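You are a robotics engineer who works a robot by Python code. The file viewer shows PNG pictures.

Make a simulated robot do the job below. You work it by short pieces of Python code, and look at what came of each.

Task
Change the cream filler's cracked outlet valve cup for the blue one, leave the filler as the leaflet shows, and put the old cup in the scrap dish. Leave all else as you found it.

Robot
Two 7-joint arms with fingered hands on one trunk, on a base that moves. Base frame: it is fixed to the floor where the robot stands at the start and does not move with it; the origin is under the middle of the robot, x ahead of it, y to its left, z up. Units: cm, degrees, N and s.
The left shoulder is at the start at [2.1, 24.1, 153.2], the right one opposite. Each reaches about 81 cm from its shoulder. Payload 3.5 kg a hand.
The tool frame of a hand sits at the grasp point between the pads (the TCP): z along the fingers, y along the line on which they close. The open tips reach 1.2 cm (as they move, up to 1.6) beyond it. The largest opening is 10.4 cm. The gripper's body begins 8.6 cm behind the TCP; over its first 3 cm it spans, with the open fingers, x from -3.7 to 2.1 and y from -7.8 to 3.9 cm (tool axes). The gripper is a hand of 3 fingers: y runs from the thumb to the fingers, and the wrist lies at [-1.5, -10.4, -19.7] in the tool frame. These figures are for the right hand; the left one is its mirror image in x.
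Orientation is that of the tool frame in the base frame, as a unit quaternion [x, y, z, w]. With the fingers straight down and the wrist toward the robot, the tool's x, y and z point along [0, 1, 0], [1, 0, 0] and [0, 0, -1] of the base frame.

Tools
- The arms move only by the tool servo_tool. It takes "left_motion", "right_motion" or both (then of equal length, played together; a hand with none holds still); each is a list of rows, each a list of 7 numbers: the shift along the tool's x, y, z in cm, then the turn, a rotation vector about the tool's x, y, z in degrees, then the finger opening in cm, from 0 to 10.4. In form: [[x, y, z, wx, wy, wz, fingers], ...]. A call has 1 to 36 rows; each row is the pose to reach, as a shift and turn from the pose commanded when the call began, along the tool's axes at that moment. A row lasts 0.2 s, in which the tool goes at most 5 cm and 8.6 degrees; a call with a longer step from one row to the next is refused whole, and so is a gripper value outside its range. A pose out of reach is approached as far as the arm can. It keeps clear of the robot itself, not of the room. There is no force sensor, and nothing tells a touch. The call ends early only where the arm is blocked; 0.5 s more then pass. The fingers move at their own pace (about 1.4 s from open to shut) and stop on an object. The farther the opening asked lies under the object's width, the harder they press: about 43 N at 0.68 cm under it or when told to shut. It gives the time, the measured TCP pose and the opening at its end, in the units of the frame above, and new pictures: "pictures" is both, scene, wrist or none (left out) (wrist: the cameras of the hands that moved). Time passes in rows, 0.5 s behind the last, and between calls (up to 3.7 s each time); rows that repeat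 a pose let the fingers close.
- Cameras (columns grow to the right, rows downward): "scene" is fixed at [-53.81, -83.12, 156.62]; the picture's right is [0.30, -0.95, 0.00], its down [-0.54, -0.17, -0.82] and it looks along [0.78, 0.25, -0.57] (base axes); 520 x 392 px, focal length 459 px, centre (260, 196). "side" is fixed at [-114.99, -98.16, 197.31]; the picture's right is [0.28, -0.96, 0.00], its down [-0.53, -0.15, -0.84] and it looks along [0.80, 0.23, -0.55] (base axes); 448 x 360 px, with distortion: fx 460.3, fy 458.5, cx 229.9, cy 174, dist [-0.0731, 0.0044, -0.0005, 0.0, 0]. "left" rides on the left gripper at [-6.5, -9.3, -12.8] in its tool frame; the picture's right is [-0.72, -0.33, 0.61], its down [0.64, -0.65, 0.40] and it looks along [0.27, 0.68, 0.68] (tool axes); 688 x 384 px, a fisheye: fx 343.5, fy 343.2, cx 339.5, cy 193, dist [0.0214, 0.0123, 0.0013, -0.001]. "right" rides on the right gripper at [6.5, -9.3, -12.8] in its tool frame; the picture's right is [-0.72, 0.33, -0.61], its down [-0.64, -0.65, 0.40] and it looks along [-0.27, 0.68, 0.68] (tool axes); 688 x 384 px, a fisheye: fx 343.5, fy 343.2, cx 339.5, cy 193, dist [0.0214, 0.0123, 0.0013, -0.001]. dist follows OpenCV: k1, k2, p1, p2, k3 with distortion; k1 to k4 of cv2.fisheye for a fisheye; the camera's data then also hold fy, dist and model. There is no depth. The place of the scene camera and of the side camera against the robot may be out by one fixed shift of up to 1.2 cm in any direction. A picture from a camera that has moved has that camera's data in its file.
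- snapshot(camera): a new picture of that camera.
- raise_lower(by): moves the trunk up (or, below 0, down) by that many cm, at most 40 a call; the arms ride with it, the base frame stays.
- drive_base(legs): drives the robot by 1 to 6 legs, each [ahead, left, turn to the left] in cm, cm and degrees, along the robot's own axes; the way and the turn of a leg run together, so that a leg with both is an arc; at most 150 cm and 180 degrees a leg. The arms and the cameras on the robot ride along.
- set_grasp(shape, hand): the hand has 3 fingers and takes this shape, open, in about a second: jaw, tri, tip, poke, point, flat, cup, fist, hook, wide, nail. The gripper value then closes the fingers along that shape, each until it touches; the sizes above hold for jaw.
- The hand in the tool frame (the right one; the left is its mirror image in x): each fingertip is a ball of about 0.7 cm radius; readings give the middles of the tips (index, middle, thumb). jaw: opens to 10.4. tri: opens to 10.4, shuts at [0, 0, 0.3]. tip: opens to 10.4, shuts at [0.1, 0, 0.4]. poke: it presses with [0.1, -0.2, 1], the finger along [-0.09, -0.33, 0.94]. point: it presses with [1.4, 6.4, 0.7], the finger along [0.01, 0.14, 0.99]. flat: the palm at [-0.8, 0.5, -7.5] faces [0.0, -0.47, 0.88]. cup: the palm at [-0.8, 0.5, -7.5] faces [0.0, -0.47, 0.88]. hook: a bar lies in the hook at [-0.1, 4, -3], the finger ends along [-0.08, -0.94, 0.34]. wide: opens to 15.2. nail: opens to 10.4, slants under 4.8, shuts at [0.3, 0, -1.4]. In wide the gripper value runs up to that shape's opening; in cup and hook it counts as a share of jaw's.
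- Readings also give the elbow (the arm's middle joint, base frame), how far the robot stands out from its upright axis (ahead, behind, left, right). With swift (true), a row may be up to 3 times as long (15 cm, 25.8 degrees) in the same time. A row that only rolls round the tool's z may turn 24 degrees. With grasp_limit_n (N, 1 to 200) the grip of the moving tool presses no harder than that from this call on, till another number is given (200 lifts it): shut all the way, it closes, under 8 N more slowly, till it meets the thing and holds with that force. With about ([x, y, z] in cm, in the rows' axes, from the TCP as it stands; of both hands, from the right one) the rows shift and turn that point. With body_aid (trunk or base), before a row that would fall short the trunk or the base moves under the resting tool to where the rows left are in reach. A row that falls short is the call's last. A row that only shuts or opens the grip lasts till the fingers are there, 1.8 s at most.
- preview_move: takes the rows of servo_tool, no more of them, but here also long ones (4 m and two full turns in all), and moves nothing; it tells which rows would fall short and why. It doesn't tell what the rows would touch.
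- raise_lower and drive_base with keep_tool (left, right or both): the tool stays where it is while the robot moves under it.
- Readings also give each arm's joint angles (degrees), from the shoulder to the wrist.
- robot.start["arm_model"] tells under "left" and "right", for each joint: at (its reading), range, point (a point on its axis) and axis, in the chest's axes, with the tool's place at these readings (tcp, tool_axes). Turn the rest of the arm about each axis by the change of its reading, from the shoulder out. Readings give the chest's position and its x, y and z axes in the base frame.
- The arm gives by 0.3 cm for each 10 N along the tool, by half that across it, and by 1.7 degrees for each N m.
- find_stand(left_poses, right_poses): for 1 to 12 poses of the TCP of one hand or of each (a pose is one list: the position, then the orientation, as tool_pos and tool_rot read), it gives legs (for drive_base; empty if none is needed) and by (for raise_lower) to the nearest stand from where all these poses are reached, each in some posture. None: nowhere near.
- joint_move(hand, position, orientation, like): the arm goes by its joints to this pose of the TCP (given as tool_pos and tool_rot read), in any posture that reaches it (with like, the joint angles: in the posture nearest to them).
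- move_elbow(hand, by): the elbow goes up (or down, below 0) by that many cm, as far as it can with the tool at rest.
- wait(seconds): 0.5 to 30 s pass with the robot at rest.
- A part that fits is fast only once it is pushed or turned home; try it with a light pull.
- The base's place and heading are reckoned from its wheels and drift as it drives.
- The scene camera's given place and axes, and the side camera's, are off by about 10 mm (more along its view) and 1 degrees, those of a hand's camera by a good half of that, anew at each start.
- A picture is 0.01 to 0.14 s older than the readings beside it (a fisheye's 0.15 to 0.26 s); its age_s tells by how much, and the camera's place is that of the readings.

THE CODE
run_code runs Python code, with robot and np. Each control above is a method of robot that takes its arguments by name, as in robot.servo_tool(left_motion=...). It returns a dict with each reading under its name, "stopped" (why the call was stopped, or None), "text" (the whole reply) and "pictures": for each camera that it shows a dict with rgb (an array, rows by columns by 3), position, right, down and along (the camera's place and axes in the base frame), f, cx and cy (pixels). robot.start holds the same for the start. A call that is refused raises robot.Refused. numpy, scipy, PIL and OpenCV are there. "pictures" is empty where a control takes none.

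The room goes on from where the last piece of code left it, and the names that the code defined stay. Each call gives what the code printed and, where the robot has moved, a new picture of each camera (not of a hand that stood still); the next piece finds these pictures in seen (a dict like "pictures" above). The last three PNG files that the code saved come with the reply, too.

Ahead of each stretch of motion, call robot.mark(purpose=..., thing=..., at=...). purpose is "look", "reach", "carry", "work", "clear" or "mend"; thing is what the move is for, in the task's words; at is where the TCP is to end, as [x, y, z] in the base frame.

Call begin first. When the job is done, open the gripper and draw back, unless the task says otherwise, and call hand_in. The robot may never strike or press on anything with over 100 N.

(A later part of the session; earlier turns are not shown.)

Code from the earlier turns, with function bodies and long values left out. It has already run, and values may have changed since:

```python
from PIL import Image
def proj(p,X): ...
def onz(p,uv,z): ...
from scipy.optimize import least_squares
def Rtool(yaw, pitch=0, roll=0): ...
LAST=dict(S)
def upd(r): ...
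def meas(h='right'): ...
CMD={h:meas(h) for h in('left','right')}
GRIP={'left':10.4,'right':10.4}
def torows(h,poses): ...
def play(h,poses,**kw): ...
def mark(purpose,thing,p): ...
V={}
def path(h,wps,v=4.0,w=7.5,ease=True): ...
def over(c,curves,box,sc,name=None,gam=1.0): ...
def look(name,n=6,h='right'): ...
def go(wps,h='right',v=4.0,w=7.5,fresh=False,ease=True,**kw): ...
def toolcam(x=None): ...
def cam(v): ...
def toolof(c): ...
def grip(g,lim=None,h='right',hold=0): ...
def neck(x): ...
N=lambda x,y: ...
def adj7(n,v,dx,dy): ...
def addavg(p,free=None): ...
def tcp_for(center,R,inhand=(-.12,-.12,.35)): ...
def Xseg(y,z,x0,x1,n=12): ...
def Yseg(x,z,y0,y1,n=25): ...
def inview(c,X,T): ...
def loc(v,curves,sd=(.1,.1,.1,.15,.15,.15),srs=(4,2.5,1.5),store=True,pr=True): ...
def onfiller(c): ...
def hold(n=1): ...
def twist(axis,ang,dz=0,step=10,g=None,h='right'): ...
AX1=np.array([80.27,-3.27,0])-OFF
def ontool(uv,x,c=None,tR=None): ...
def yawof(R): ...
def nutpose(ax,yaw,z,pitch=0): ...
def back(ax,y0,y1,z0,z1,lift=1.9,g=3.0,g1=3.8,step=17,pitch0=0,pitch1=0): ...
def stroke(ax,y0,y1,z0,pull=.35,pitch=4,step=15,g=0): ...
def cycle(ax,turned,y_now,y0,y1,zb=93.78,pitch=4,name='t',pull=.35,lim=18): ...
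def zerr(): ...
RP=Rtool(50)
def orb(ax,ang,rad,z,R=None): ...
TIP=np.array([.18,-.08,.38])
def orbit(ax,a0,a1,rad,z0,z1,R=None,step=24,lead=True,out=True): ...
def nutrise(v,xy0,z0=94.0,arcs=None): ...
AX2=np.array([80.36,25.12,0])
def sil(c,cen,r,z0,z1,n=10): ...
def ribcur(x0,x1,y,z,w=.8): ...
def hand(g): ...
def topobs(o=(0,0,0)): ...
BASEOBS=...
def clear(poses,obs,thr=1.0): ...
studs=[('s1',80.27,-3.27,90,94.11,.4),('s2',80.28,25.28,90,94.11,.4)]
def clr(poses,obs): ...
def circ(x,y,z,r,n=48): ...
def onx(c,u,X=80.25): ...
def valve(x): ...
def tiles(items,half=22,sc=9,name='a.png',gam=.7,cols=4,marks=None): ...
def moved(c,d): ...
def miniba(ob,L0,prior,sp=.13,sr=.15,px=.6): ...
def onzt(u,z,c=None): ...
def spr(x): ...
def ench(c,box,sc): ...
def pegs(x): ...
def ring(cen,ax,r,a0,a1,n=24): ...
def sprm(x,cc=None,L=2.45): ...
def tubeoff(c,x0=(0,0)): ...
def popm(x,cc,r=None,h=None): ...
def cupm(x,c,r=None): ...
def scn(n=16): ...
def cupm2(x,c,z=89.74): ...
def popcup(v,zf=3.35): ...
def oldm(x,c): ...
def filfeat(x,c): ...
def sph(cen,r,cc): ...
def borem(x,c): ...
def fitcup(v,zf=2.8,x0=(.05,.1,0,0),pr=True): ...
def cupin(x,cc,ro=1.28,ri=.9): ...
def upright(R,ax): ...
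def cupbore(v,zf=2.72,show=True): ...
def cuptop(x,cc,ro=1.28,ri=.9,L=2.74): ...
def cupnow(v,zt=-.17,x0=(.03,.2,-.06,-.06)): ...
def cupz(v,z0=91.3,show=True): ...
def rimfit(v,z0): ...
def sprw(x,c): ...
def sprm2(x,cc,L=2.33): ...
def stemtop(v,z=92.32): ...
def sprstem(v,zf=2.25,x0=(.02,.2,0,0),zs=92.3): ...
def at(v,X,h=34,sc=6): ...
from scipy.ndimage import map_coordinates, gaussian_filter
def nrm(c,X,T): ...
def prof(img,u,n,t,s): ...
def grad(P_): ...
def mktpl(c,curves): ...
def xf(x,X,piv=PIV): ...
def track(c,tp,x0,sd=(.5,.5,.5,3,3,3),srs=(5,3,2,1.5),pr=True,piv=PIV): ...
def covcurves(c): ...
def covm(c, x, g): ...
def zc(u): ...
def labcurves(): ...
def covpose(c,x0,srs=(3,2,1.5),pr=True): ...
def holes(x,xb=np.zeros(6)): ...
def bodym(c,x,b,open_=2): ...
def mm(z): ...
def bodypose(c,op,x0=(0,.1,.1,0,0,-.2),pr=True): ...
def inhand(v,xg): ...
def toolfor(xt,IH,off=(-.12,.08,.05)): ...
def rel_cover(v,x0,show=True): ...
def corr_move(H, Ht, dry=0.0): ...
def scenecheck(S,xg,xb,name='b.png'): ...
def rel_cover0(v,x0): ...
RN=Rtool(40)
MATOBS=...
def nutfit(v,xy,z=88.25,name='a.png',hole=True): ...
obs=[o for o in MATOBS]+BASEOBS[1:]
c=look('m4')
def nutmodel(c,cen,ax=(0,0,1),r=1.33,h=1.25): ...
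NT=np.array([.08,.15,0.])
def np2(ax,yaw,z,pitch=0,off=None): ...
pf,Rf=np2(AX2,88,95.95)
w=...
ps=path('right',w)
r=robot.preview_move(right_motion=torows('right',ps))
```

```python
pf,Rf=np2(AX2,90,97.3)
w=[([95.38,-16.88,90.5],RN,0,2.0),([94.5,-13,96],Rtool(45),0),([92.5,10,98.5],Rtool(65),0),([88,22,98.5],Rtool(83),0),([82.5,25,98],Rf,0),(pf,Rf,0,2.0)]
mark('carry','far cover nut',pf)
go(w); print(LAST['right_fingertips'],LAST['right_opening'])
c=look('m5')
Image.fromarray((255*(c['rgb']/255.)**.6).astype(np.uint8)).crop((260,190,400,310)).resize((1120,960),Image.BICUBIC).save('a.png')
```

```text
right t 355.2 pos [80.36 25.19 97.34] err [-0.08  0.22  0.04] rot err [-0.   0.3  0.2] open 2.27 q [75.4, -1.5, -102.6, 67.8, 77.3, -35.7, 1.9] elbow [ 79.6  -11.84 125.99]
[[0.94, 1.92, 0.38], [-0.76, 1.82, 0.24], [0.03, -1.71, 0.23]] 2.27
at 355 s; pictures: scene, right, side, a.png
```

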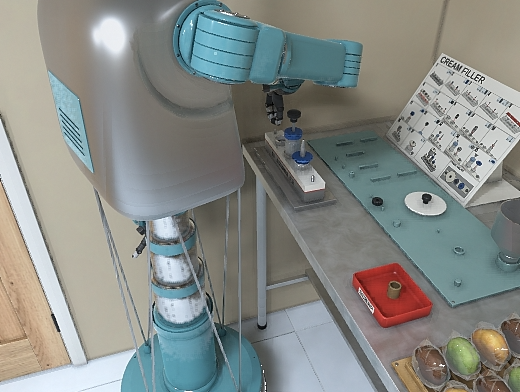

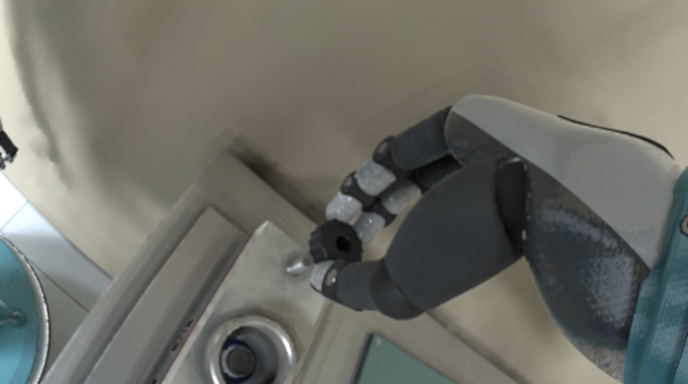

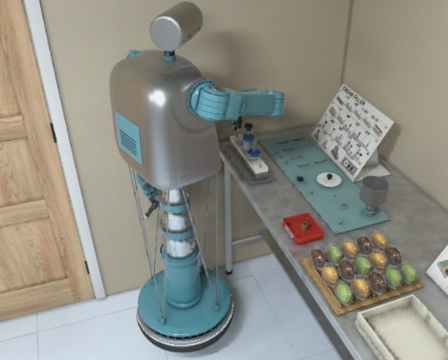

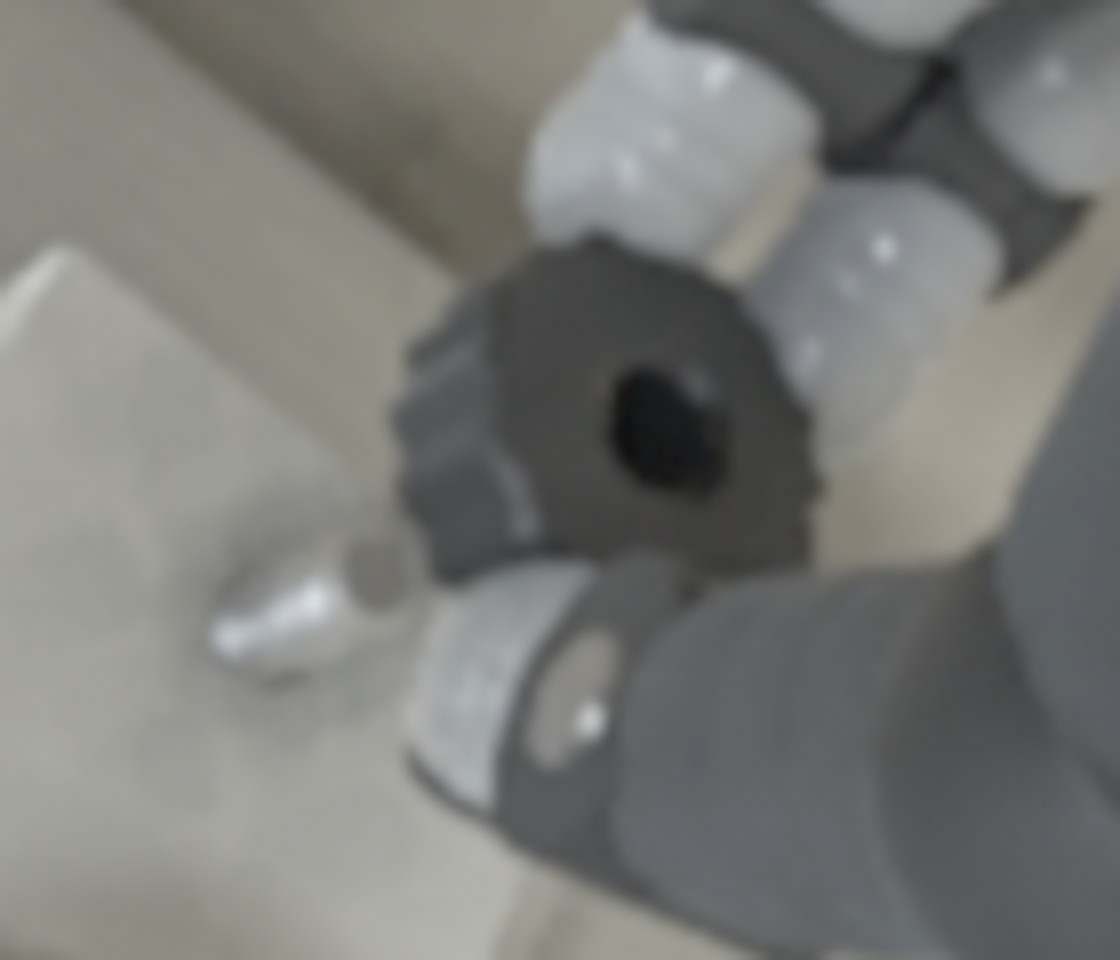

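```python
tc=toolcam(); c=cam('m5'); p,R=toolof(c); print(p.round(2), meas('right')[0].round(2))
for z in(-.1,0,.1,.2,.3): print(z,onzt([343.5,243.5],z,tc).round(2))
s=onz(c,[306.75,261.1],94.11); print('stud',s, (R.T@(np.r_[s[:2],94.11]-p)).round(2))
tcc=dict(tc); tcc['rgb']=c['rgb']
def nutt(x,cc):
    # x: cx,cy,cz(top), tiltx,tilty, r, h
    ax=np.array([x[3],x[4],1.]); ax/=np.linalg.norm(ax); cen=np.array(x[:3])
    return cen,ax
def rng(cen,ax,r,a0,a1,n=20):
    e1=np.cross([0,1,0],ax); e1/=np.linalg.norm(e1); e2=np.cross(ax,e1); a=np.radians(np.linspace(a0,a1,n))
    return cen+r*(np.outer(np.cos(a),e1)+np.outer(np.sin(a),e2)),-np.outer(np.sin(a),e1)+np.outer(np.cos(a),e2)
ims=[]
for z in (.05,.25):
    cen=onzt([343.5,243.5],z,tc); ax=np.array([0,0,1.])
    cur=[rng(cen,ax,1.28,0,360,36)[0],rng(cen,ax,.45,0,360,16)[0],rng(cen+ax*1.15,ax,1.28,-140,30,18)[0]]
    st=R.T@(np.r_[s[:2],94.11]-p); dn=R.T@np.array([0,0,-1.])
    cur+=[rng(st,dn,.3,0,360,12)[0],rng(st+dn*1.56,dn,.45,0,360,16)[0]]
    ims.append(over(tcc,cur,np.array([275,205,375,290]),8,None,.55))
Image.fromarray(np.hstack(ims)).save('a.png')
```

```text
[80.37 25.15 97.44] [80.36 25.19 97.34]
-0.1 [ 0.1   0.28 -0.1 ]
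0 [0.05 0.35 0.  ]
0.1 [-0.    0.43  0.1 ]
0.2 [-0.05  0.51  0.2 ]
0.3 [-0.11  0.59  0.3 ]
stud [80.31 25.45 94.11] [0.05 0.3  3.33]
at 355 s; pictures: a.png
```

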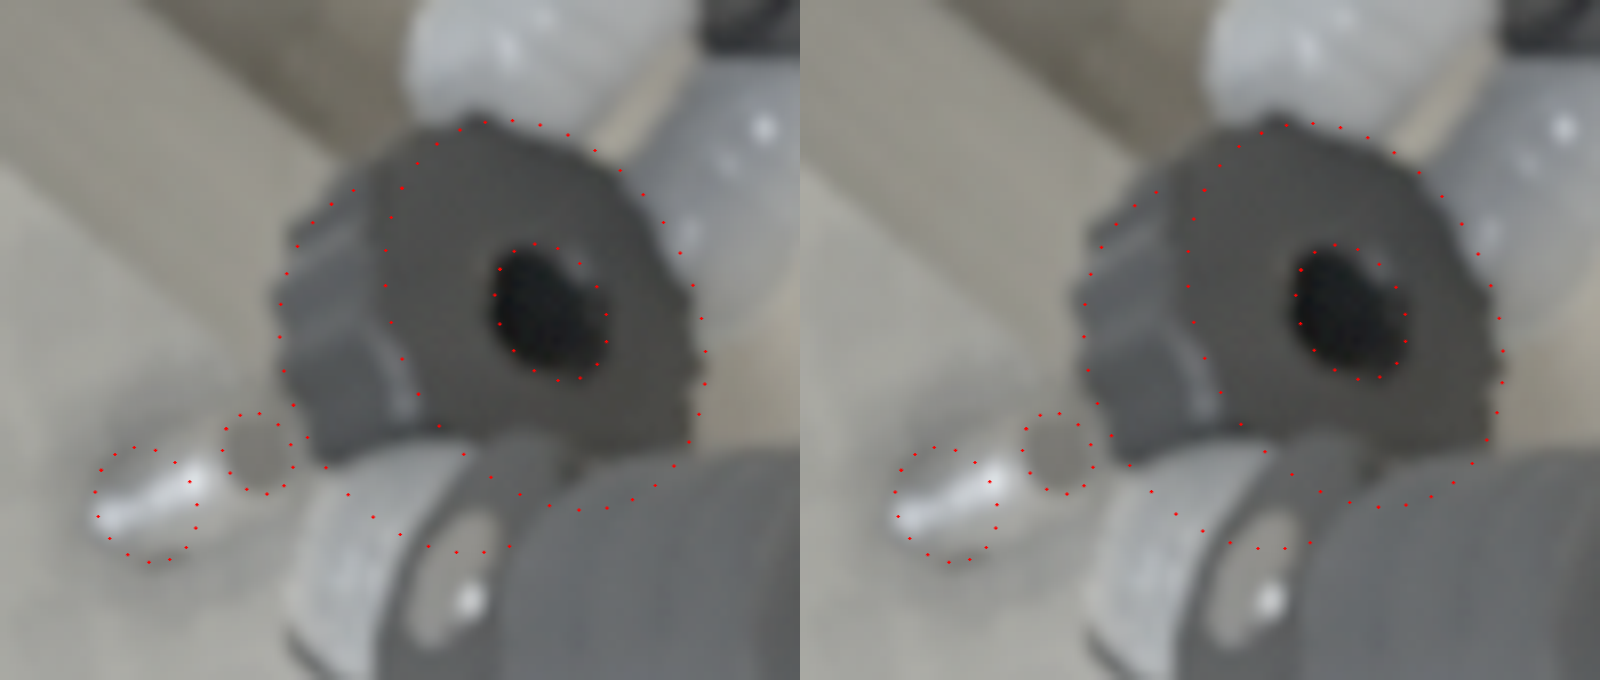

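```python
p0=CMD['right'][0].copy()
pf=np.array([p0[0]-.02,p0[1]-.08,95.65])
go([(pf,Rf,0,1.0)])
c=look('m6'); p,R=toolof(c); print(p.round(2))
def studview(v,sxy,nz=.08,hu=(343.5,243.5),box=(275,205,375,290)):
    c=cam(v); p,R=toolof(c); tcc=dict(tc); tcc['rgb']=c['rgb']
    cen=onzt(hu,nz,tc); ax=np.array([0,0,1.])
    cur=[rng(cen,ax,1.28,0,360,36)[0],rng(cen,ax,.45,0,360,16)[0],rng(cen+ax*1.15,ax,1.28,-140,30,18)[0]]
    st=R.T@(np.r_[sxy[:2],94.11]-p); dn=R.T@np.array([0,0,-1.]); print('nut',cen.round(2),'stud top in tool',st.round(2))
    cur+=[rng(st,dn,.3,0,360,12)[0],rng(st+dn*1.56,dn,.45,0,360,16)[0]]
    a=over(tcc,cur,np.array(box),8,None,.55); b=over(tcc,[],np.array(box),8,None,.55)
    Image.fromarray(np.hstack([a,b])).save('a.png')
studview('m6',s)
```

```text
right t 356.2 pos [80.49 25.02 95.82] err [0.07 0.13 0.17] rot err [-0.   0.3  0.2] open 2.27 q [71.3, -1.6, -99.4, 65.5, 74.7, -36.9, -0.9] elbow [ 79.08 -12.03 124.27]
[80.53 25.05 95.87]
nut [0.01 0.42 0.08] stud top in tool [0.21 0.4  1.76]
at 356 s; pictures: scene, right, side, a.png
```

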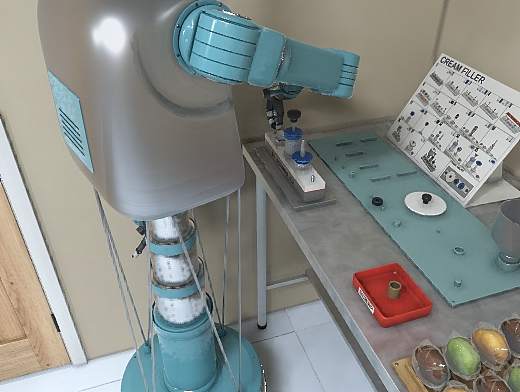

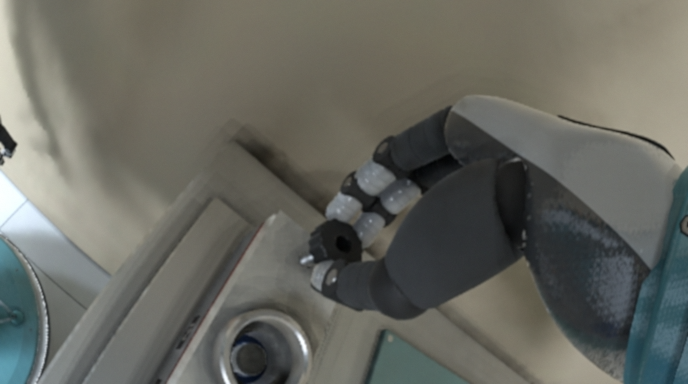

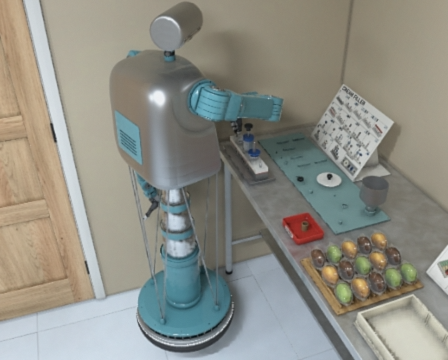

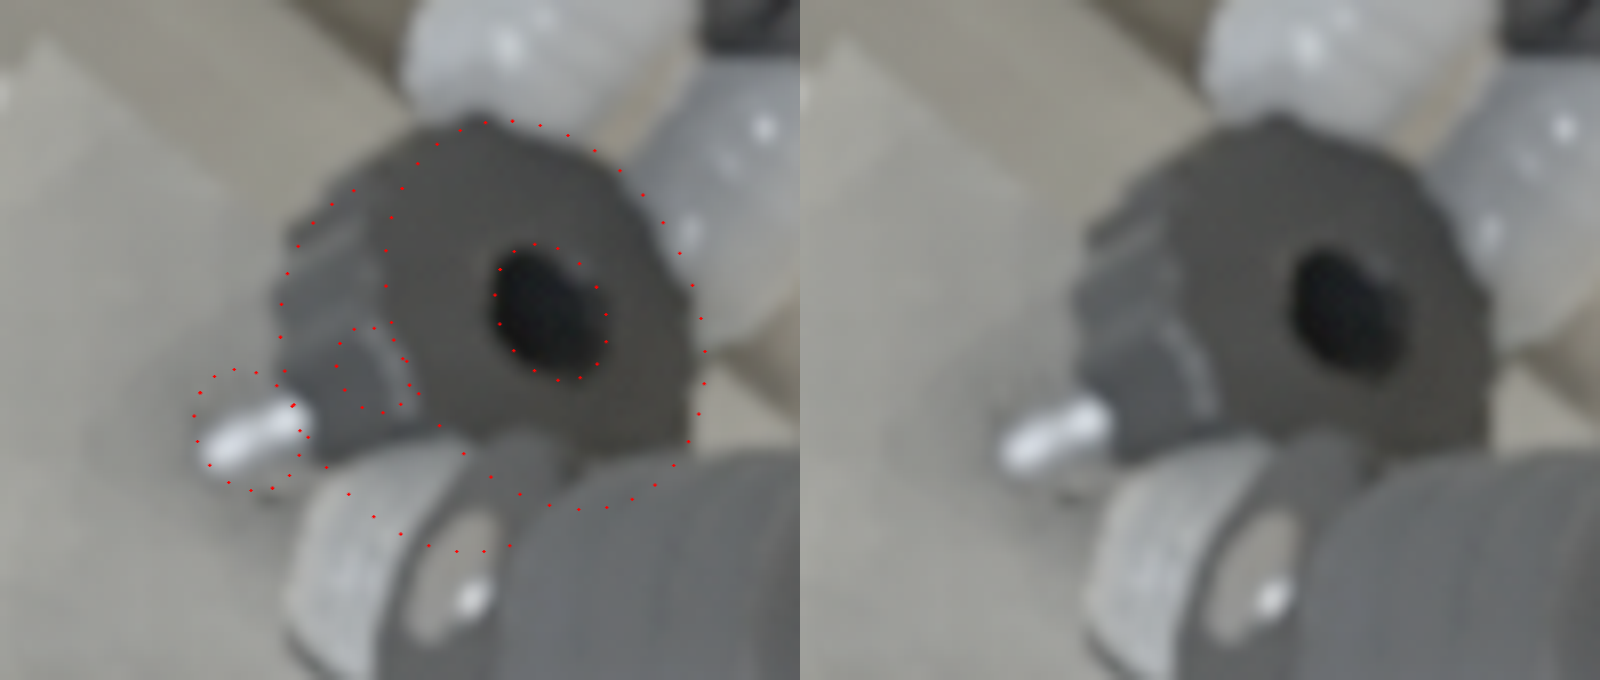

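```python
a=cam('m5'); b=cam('m6')
im=np.hstack([np.array(Image.fromarray((255*(k['rgb']/255.)**.7).astype(np.uint8)).crop((150,170,400,384)).resize((750,642),Image.BICUBIC)) for k in (a,b)])
Image.fromarray(im).save('b.png')
```

```text
at 356 s; pictures: b.png
```

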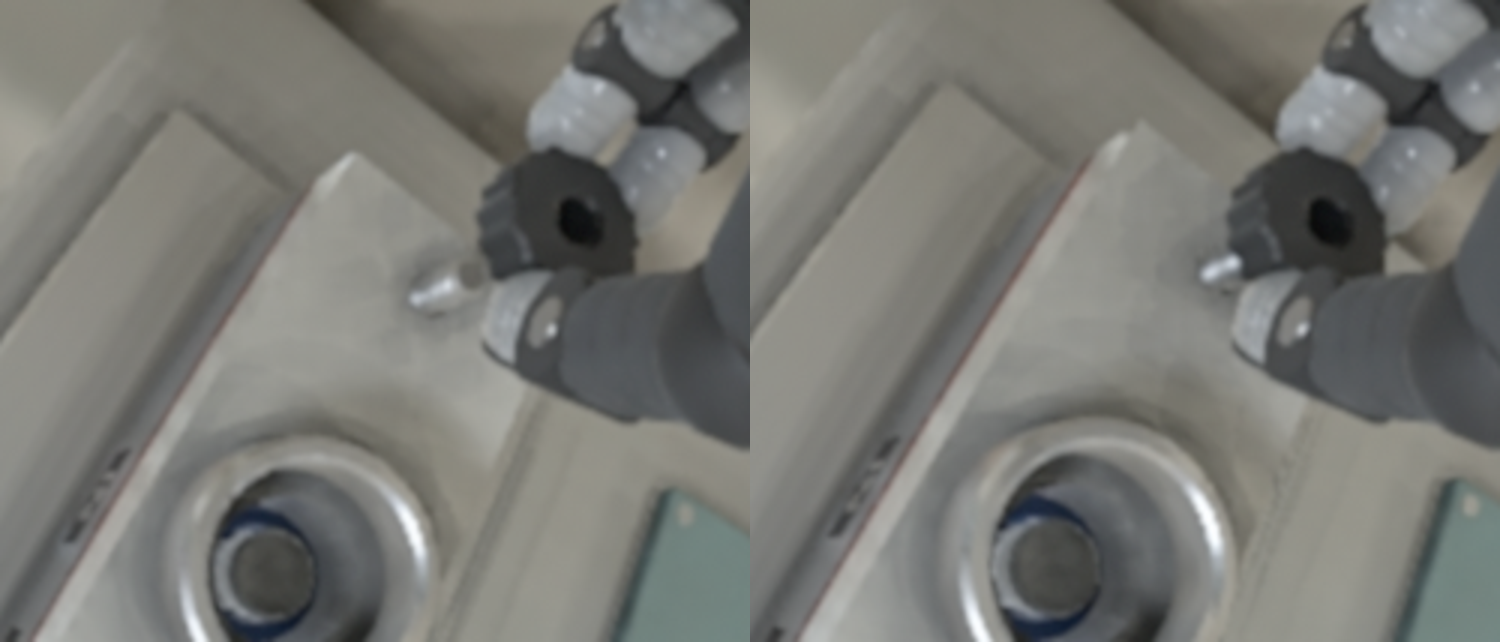

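```python
from scipy.ndimage import gaussian_filter
def palign(va,vb,P,x0=(0,0,0),sig=(2,1.2,.8),fixrot=True):
    """P: 3D points (in va's frame) sampled on static surfaces. returns camera b corrected"""
    a=cam(va); b=dict(cam(vb))
    if fixrot:
        Rd=V[vb]['cmd'][1]@V[va]['cmd'][1].T
        for k in('right','down','along'): b[k]=Rd@a[k]
        b['position']=Rd@(a['position']-toolof(a)[0])+toolof(a)[0]+V[vb]['cmd'][0]-V[va]['cmd'][0]
    x=np.r_[np.array(x0,float),0,0,0]; ua=proj(a,P).reshape(-1,2)
    for sg in sig:
        hp=lambda im:(lambda g:gaussian_filter(g,sg)-gaussian_filter(g,sg*3))(np.log(im.astype(float).mean(2)+10))
        A=hp(a['rgb']);B=hp(b['rgb']); fa=map_coordinates(A,[ua[:,1],ua[:,0]],order=1,mode='nearest')
        def f(z):
            u=proj(moved(b,z),P).reshape(-1,2); return np.r_[(map_coordinates(B,[u[:,1],u[:,0]],order=3,mode='nearest')-fa)/.03,z[3:]/.03,z[:3]/.1]
        r=least_squares(f,x,loss='cauchy',diff_step=None,x_scale=.1,jac='3-point'); x=r.x
    print(' align',x.round(3),'cost',round(r.cost/len(P),3)); return moved(b,x)
def grid(x0,x1,y0,y1,z,d=.08): 
    X,Y=np.meshgrid(np.arange(x0,x1,d),np.arange(y0,y1,d)); return np.c_[X.ravel(),Y.ravel(),np.full(X.size,z)]
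a=cam('m5')
def around(u,z,r,d=.08):
    q=onz(a,u,z); G=grid(q[0]-r,q[0]+r,q[1]-r,q[1]+r,z,d); return G[np.hypot(G[:,0]-q[0],G[:,1]-q[1])<r]
P=np.vstack([around([267,221],92.55,.7),around([289,269],92.55,.3,.04),around([245,254],90.6,.6),around([225,286],90.6,.6),around([208,207],87.3,.9,.12),around([374,334],87,1.0,.12),around([182,338],89,1,.12)]+[ring(np.array([80.2,19.15,93.6]),np.array([0,0,1.]),r,-20,170,60)[0] for r in np.arange(1.5,2.1,.08)])
b=palign('m5','m6',P)
pb,Rb=toolof(b); print(pb.round(2),'stud in tool',(Rb.T@(np.r_[s[:2],94.11]-pb)).round(2))
```

```text
align [ 0.08  -0.044  0.135  0.069 -0.012  0.001] cost 0.226
[80.44 25.04 95.93] stud in tool [0.12 0.41 1.82]
at 356 s; pictures: none, as the robot has not moved
```

```python
pf=CMD['right'][0]+[-.08,.02,0]
go([(pf+[0,0,-.3],Rf,0,.6),(pf+[0,0,-.95],Rf,0,.3)])
c=look('m7'); print(LAST['right_fingertips'])
b=palign('m5','m7',P); pb,Rb=toolof(b); print(pb.round(2),'stud in tool',(Rb.T@(np.r_[s[:2],94.11]-pb)).round(2))
V['m7']['fix']=b; studview('m7',s)
```

```text
right t 357.8 pos [80.33 25.   94.78] err [-0.01  0.09  0.08] rot err [-0.   0.3  0.2] open 2.12 q [65.8, -1.7, -92.5, 64.1, 69.3, -40.5, -4.1] elbow [ 78.01 -12.17 121.77]
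[[0.94, 1.72, 0.4], [-0.83, 1.63, 0.35], [0.09, -1.69, 0.37]]
 align [ 0.085 -0.019  0.275 -0.013  0.027 -0.053] cost 0.34
[80.36 25.06 95.11] stud in tool [0.05 0.39 1.  ]
nut [0.01 0.42 0.08] stud top in tool [0.05 0.39 1.  ]
at 358 s; pictures: scene, right, side, a.png
```

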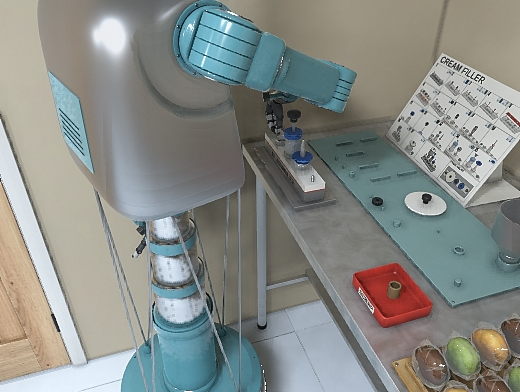

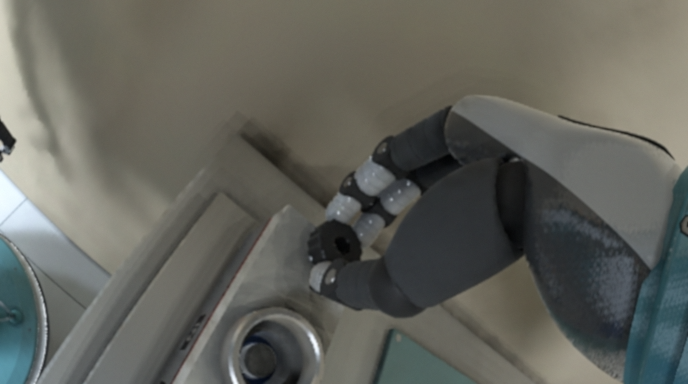

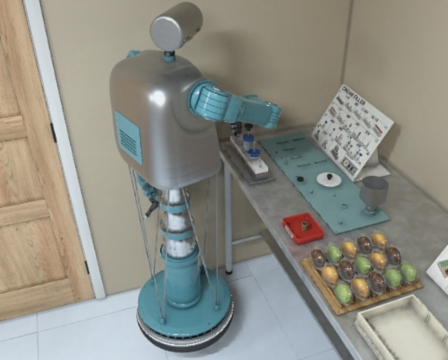

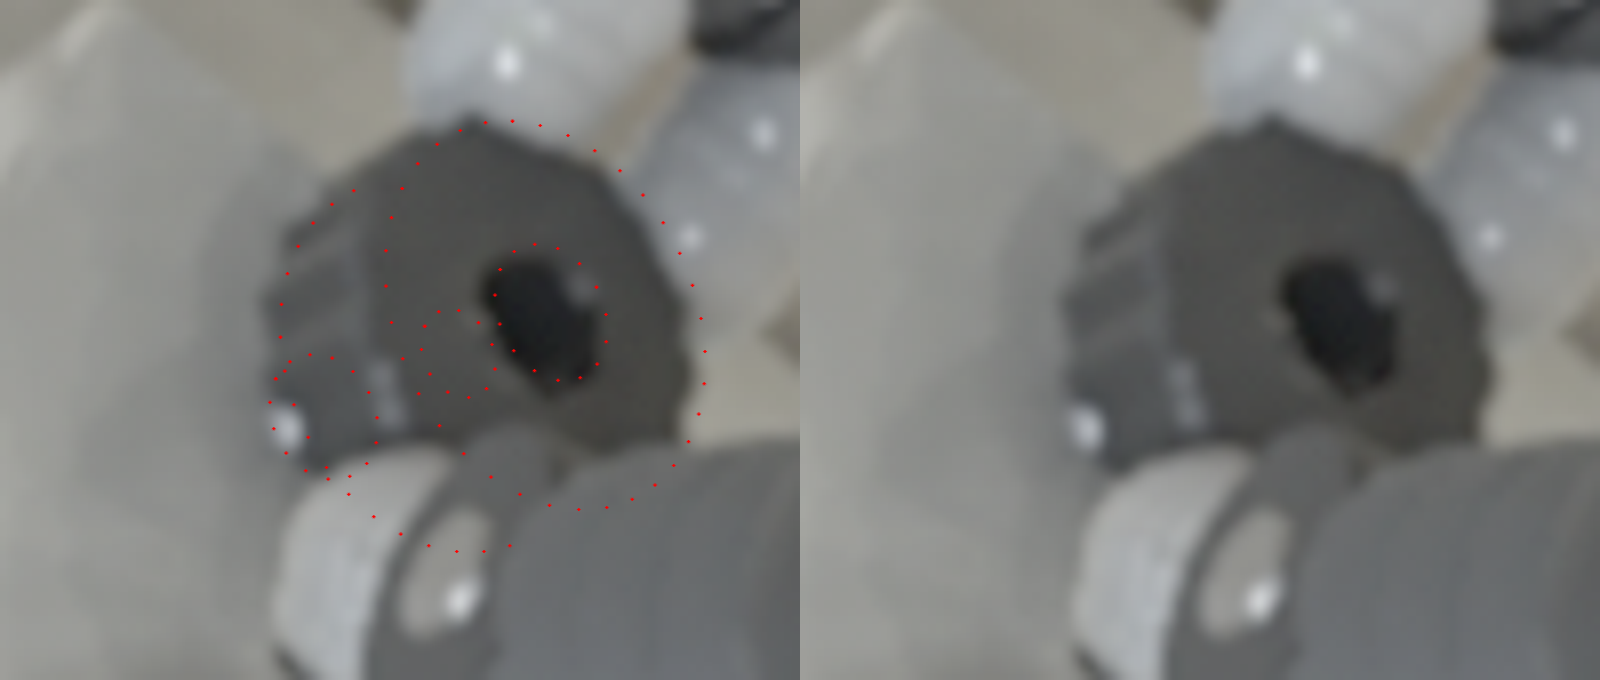

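```python
pf=CMD['right'][0]+[0,-.03,-.45]
go([(pf,Rf,0,.3)])
c=look('m8'); print(LAST['right_fingertips'])
b=palign('m5','m8',P,x0=(.08,0,.2)); pb,Rb=toolof(b); print(pb.round(2),'stud in tool',(Rb.T@(np.r_[s[:2],94.11]-pb)).round(2))
V['m8']['fix']=b; studview('m8',s)
```

```text
right t 358.8 pos [80.19 25.09 94.49] err [-0.15  0.21  0.24] rot err [-0.   0.3  0.2] open 2.18 q [65.5, -1.9, -92.6, 63.6, 69.2, -40.1, -4.5] elbow [ 77.82 -12.17 121.53]
[[0.76, 1.8, 0.28], [-0.86, 1.71, 0.27], [0.02, -1.67, 0.3]]
 align [-0.013 -0.113  0.044  0.38  -0.127 -0.088] cost 0.33
[80.3  25.02 94.51] stud in tool [-0.01  0.43  0.4 ]
nut [0.01 0.42 0.08] stud top in tool [-0.01  0.43  0.4 ]
at 359 s; pictures: scene, right, side, a.png
```

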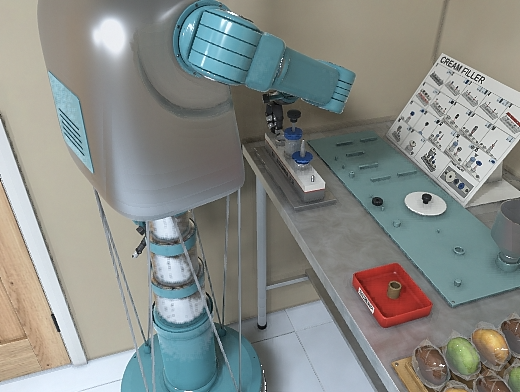

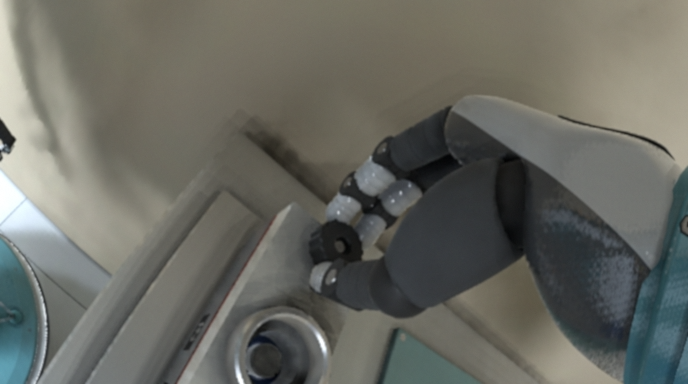

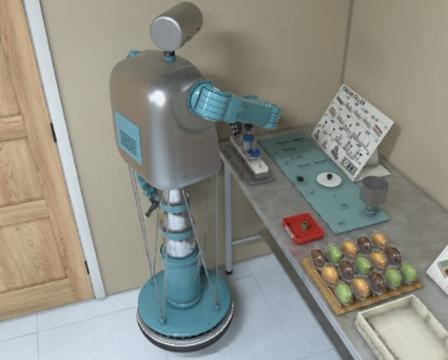

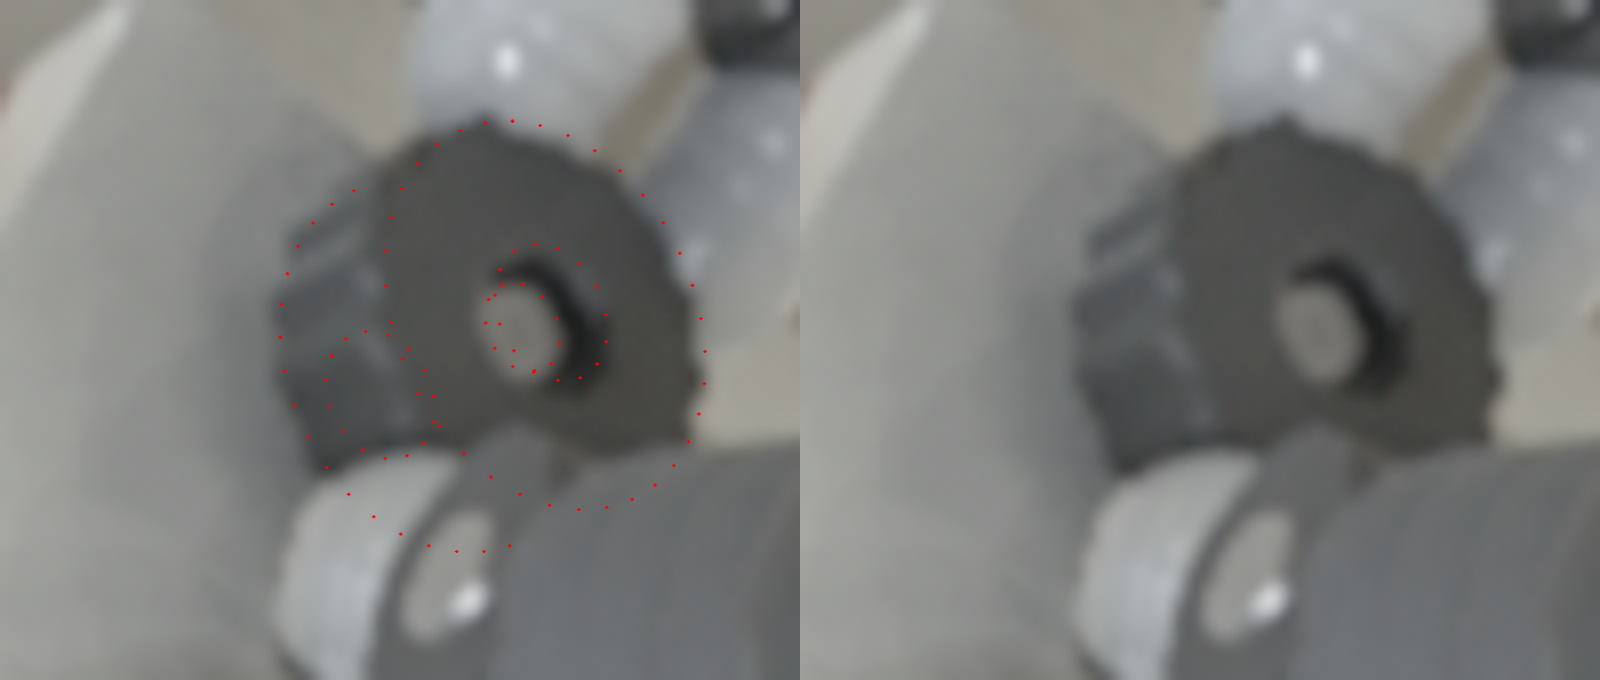

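```python
AXF=np.array([80.31,25.04])
ps=twist(AXF,-68,-.12,step=13.6)
ps.append(ps[-1])
mark('work','far cover nut',ps[-1][0])
play('right',ps,swift=True); print(LAST['right_fingertips'])
c=look('m9')
Image.fromarray((255*(c['rgb']/255.)**.55).astype(np.uint8)).crop((275,205,375,290)).resize((800,680),Image.BICUBIC).save('a.png')
print(TIP, RP.round(2))
```

```text
right t 360.5 pos [79.97 25.11 94.46] err [-0.21  0.16  0.33] rot err [ 0.1  0.1 -0. ] open 2.12 q [55.1, -12.8, -87.1, 66.3, 15.7, -78.0, 81.7] elbow [ 72.61  -8.14 117.87]
[[0.78, 1.83, 0.39], [-0.86, 1.71, 0.27], [0.02, -1.67, 0.3]]
[ 0.18 -0.08  0.38] [[-0.77  0.64  0.  ]
 [ 0.64  0.77  0.  ]
 [ 0.    0.   -1.  ]]
at 360 s; pictures: scene, right, side, a.png
```

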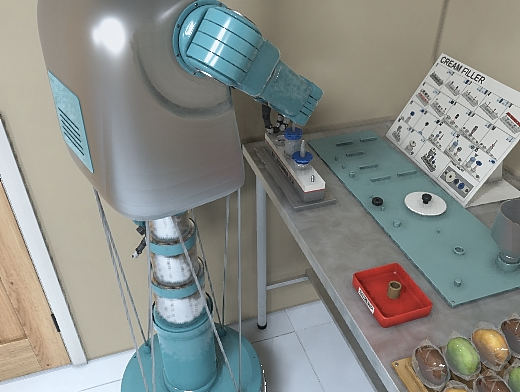

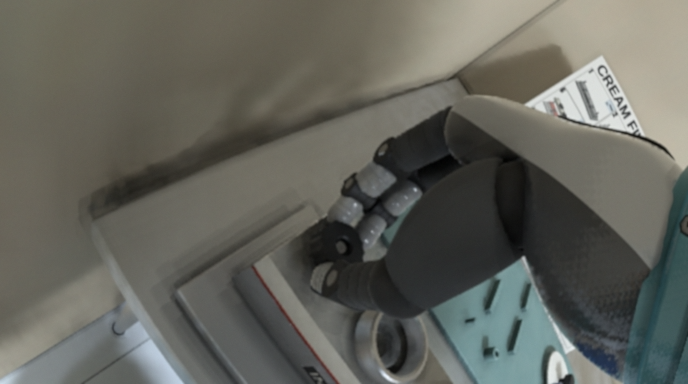

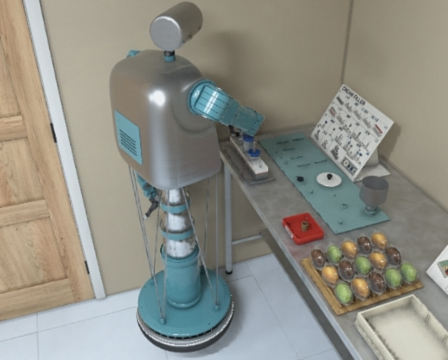

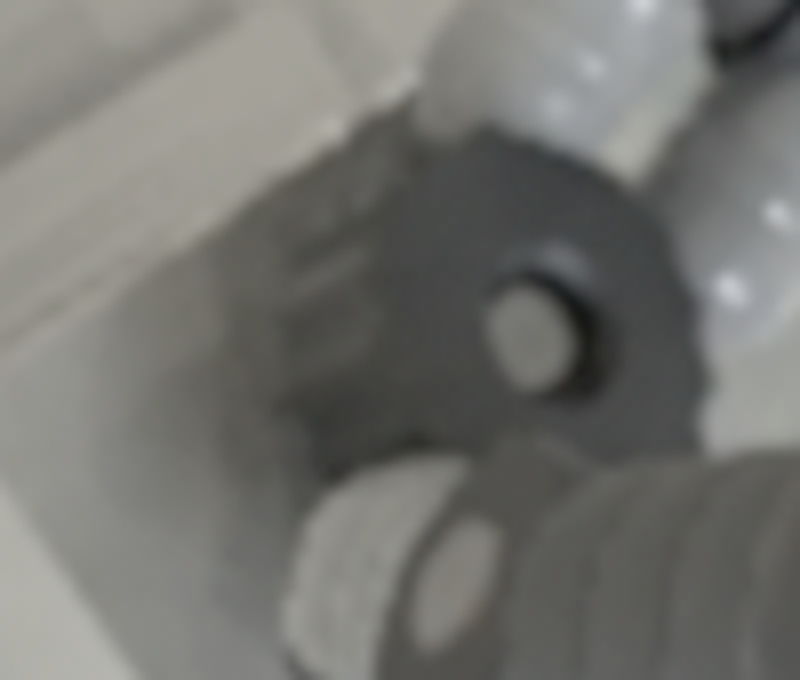

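```python
p,R=CMD['right']
pt=orb(AX2,50,2.5,98.7)[0]
mark('work','far cover nut',pt)
play('right',[(p+[0,0,.1],R,3.3)])
go([(p+[0,0,2.0],R,3.4,1.6),(pt,RP,3.4)],swift=True,w=10)
c=look('m10'); print(nutrise('m10',[80.3,25.3],94.35))
upd(robot.set_grasp(shape='poke',hand='right')); GRIP['right']=0.
print(LAST['right_fingertips'],LAST['right_opening'])
print([(k,(V[k]['cmd'][0]).round(2).tolist(),round(V[k]['open'],1)) for k in V if 'cmd' in V[k] and V[k]['cmd'][0][1]>21 and V[k]['cmd'][0][2]<99 and V[k]['cmd'][0][0]<85])
```

```text
right t 361.8 pos [80.   25.11 94.41] err [-0.17  0.15  0.18] rot err [ 0.1  0.1 -0. ] open 3.18 q [55.1, -12.8, -87.1, 66.2, 15.7, -78.0, 81.6] elbow [ 72.61  -8.14 117.87]
right t 363.4 pos [82.14 27.08 99.18] err [-0.01  0.1   0.1 ] rot err [-0.1 -0.  -0.3] open 3.31 q [62.7, -7.3, -83.6, 69.9, 31.0, -63.7, 51.4] elbow [ 76.31  -9.63 121.12]
(array([80.28, 25.27, 94.11]), array([94.48]))
[[0.32, -0.53, 0.07], [-0.91, -0.24, -4.24], [1.48, 0.46, -3.58]] 0.01
[('p1', [80.4, 25.3, 97.5], 4.4), ('p2', [80.48, 25.21, 93.75], 2.0), ('p3', [80.37, 25.1, 93.77], 1.8), ('p4', [81.0, 23.8, 98.5], 0.0), ('p5', [82.86, 23.55, 93.83], 0.0), ('p6', [82.84, 24.0, 93.83], 0.0), ('p7', [81.48, 24.21, 93.8], 0.0), ('p8', [82.17, 23.68, 94.13], 0.0), ('p9', [82.14, 23.7, 94.18], 0.0), ('p10', [80.3, 25.24, 94.25], 4.0), ('p11', [80.25, 25.19, 94.76], 1.8), ('m5', [80.44, 24.97, 97.3], 2.3), ('m6', [80.42, 24.89, 95.65], 2.3), ('m7', [80.34, 24.91, 94.7], 2.1), ('m8', [80.34, 24.88, 94.25], 2.2), ('m9', [80.17, 24.95, 94.13], 2.1)]
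at 365 s; pictures: scene, right, side
```

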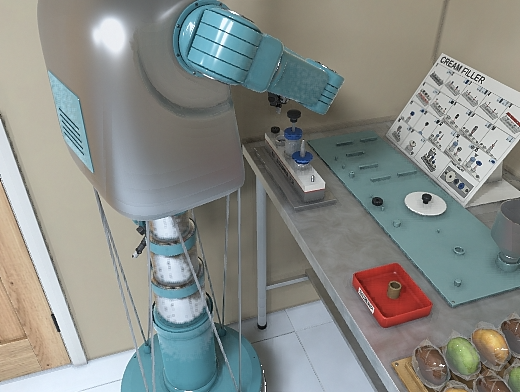

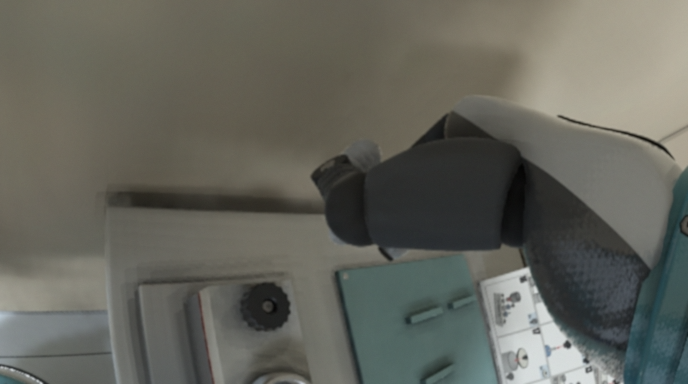

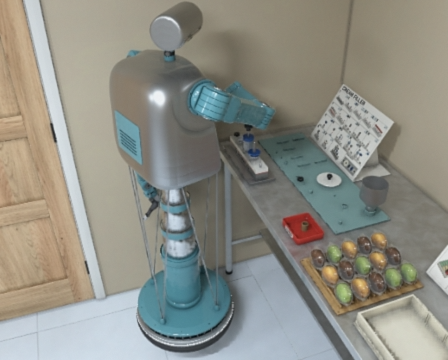

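```python
print([V[k]['tips'][0] for k in('p4','p5','p6','p8','p9')]); print([nutrise(k,[80.3,25.3],z)[1] for k,z in(('p4',93.85),('p5',93.9),('p6',94),('p8',94.2),('p9',94.35))])
q=orb(AX2,50,2.5,93.85)
go([q],v=2.5); print(LAST['right_fingertips'])
```

```text
[array([0.16, 0.32, 0.43]), array([ 0.18, -0.11,  0.38]), array([0.22, 0.1 , 0.29]), array([0.2 , 0.11, 0.33]), array([0.2 , 0.11, 0.33])]
[array([94.29]), array([94.42]), array([94.45]), array([94.24]), array([94.44])]
right t 366.3 pos [82.11 27.17 94.24] err [-0.05  0.19  0.01] rot err [-0.1  0.1 -0. ] open 0.01 q [59.1, -9.2, -86.7, 62.2, 28.6, -56.3, 51.5] elbow [ 74.74  -9.15 119.  ]
[[0.13, 0.05, 0.33], [-0.96, -0.41, -4.67], [0.58, -0.35, -4.14]]
at 366 s; pictures: scene, right, side
```

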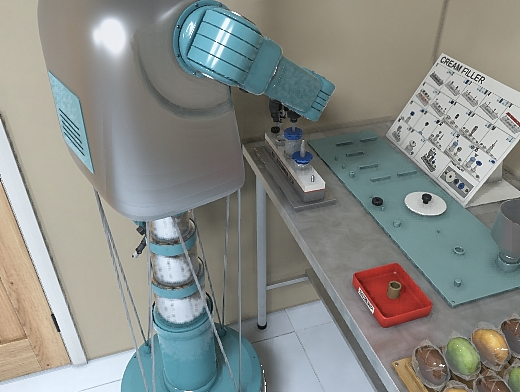

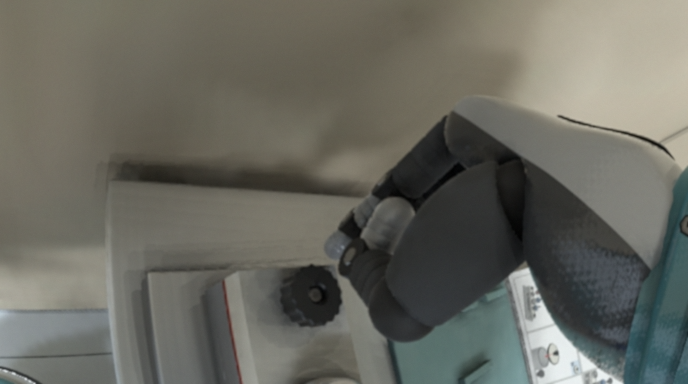

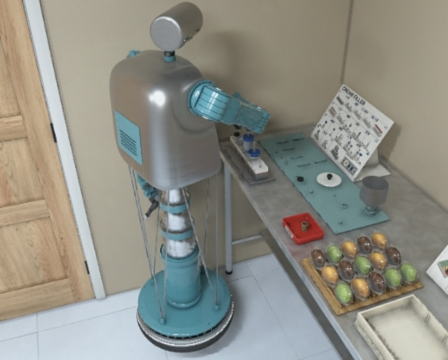

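```python
look('m11')
ps=orbit(AX2,50,-755,1.42,93.82,93.58)
play('right',ps); print(LAST['right_fingertips'])
look('m12')
def crop_at(v,P,r=45,sc=6,g=.55):
    c=cam(v); u=proj(c,np.array([P])).reshape(-1).astype(int)
    return np.array(Image.fromarray((255*(c['rgb']/255.)**g).astype(np.uint8)).crop((u[0]-r,u[1]-r,u[0]+r,u[1]+r)).resize((2*r*sc,2*r*sc),Image.BICUBIC))
Image.fromarray(np.vstack([np.hstack([crop_at(v,[80.3,25.3,93.8],40,5) for v in row]) for row in(('p1','p4','p5','p6'),('p8','p9','m11','m12'))])).save('a.png')
```

```text
right t 374.5 pos [81.96 23.64 93.98] err [-0.16  0.14  0.02] rot err [-0.   0.1  0.1] open 0.01 q [57.7, -1.4, -86.7, 73.5, 26.5, -59.2, 53.7] elbow [ 76.06 -13.05 118.5 ]
[[0.13, 0.05, 0.33], [-0.96, -0.41, -4.67], [0.58, -0.35, -4.14]]
at 375 s; pictures: scene, right, side, a.png
```

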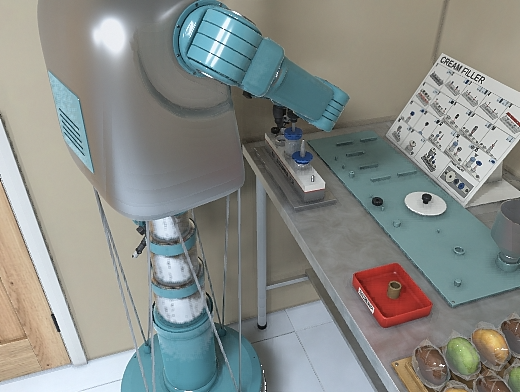

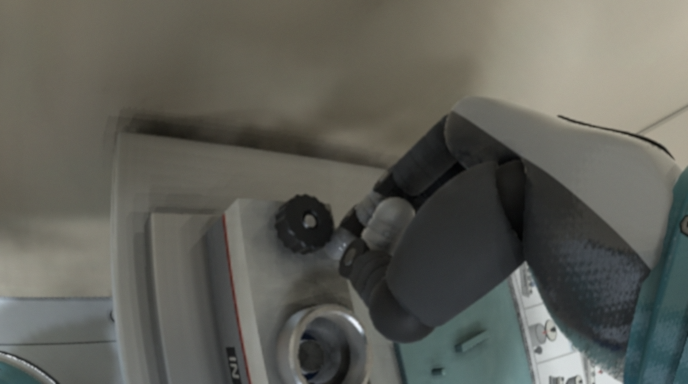

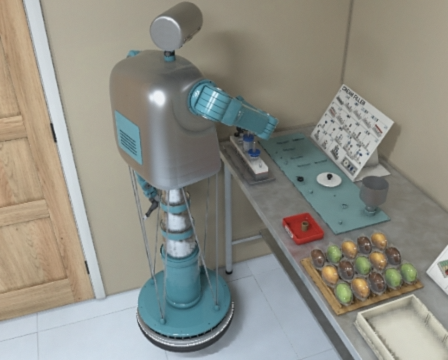

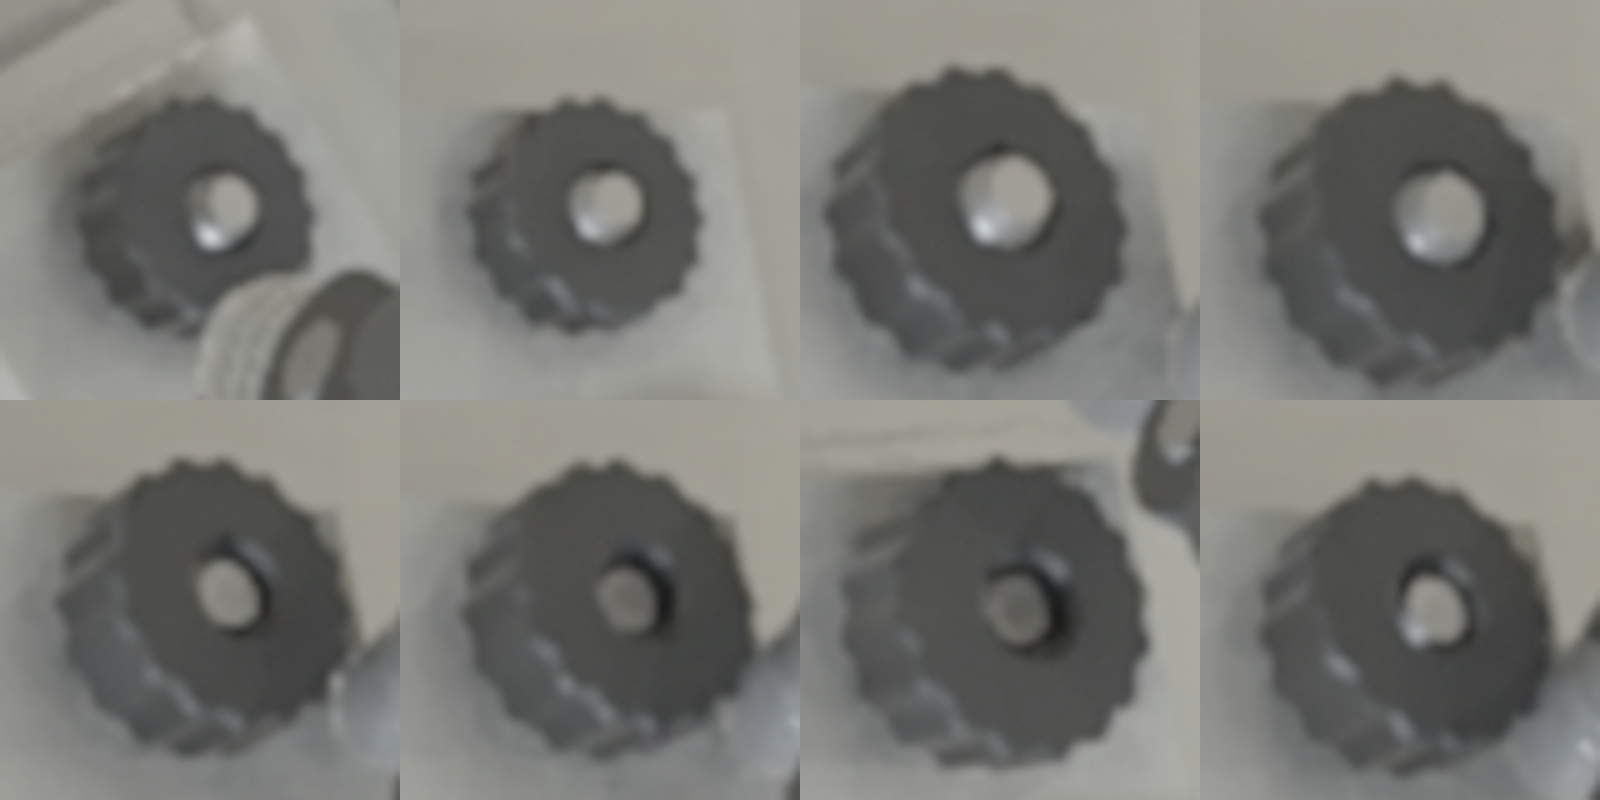

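```python
ps=orbit(AX2,-45,-35-1080,1.40,93.58,93.36)
play('right',ps); print(LAST['right_fingertips'])
look('m13')
Image.fromarray(np.hstack([crop_at(v,[80.3,25.3,93.8],40,6) for v in('p5','m12','m13')])).save('a.png')
```

```text
right t 385.3 pos [81.97 23.67 93.84] err [-0.13  0.16  0.1 ] rot err [-0.   0.1 -0. ] open 0.01 q [57.1, -1.5, -86.6, 73.4, 25.9, -59.2, 53.7] elbow [ 76.25 -12.99 118.04]
[[0.25, -0.19, 0.16], [-0.96, -0.41, -4.67], [0.6, -0.39, -4.12]]
at 385 s; pictures: scene, side, a.png
```

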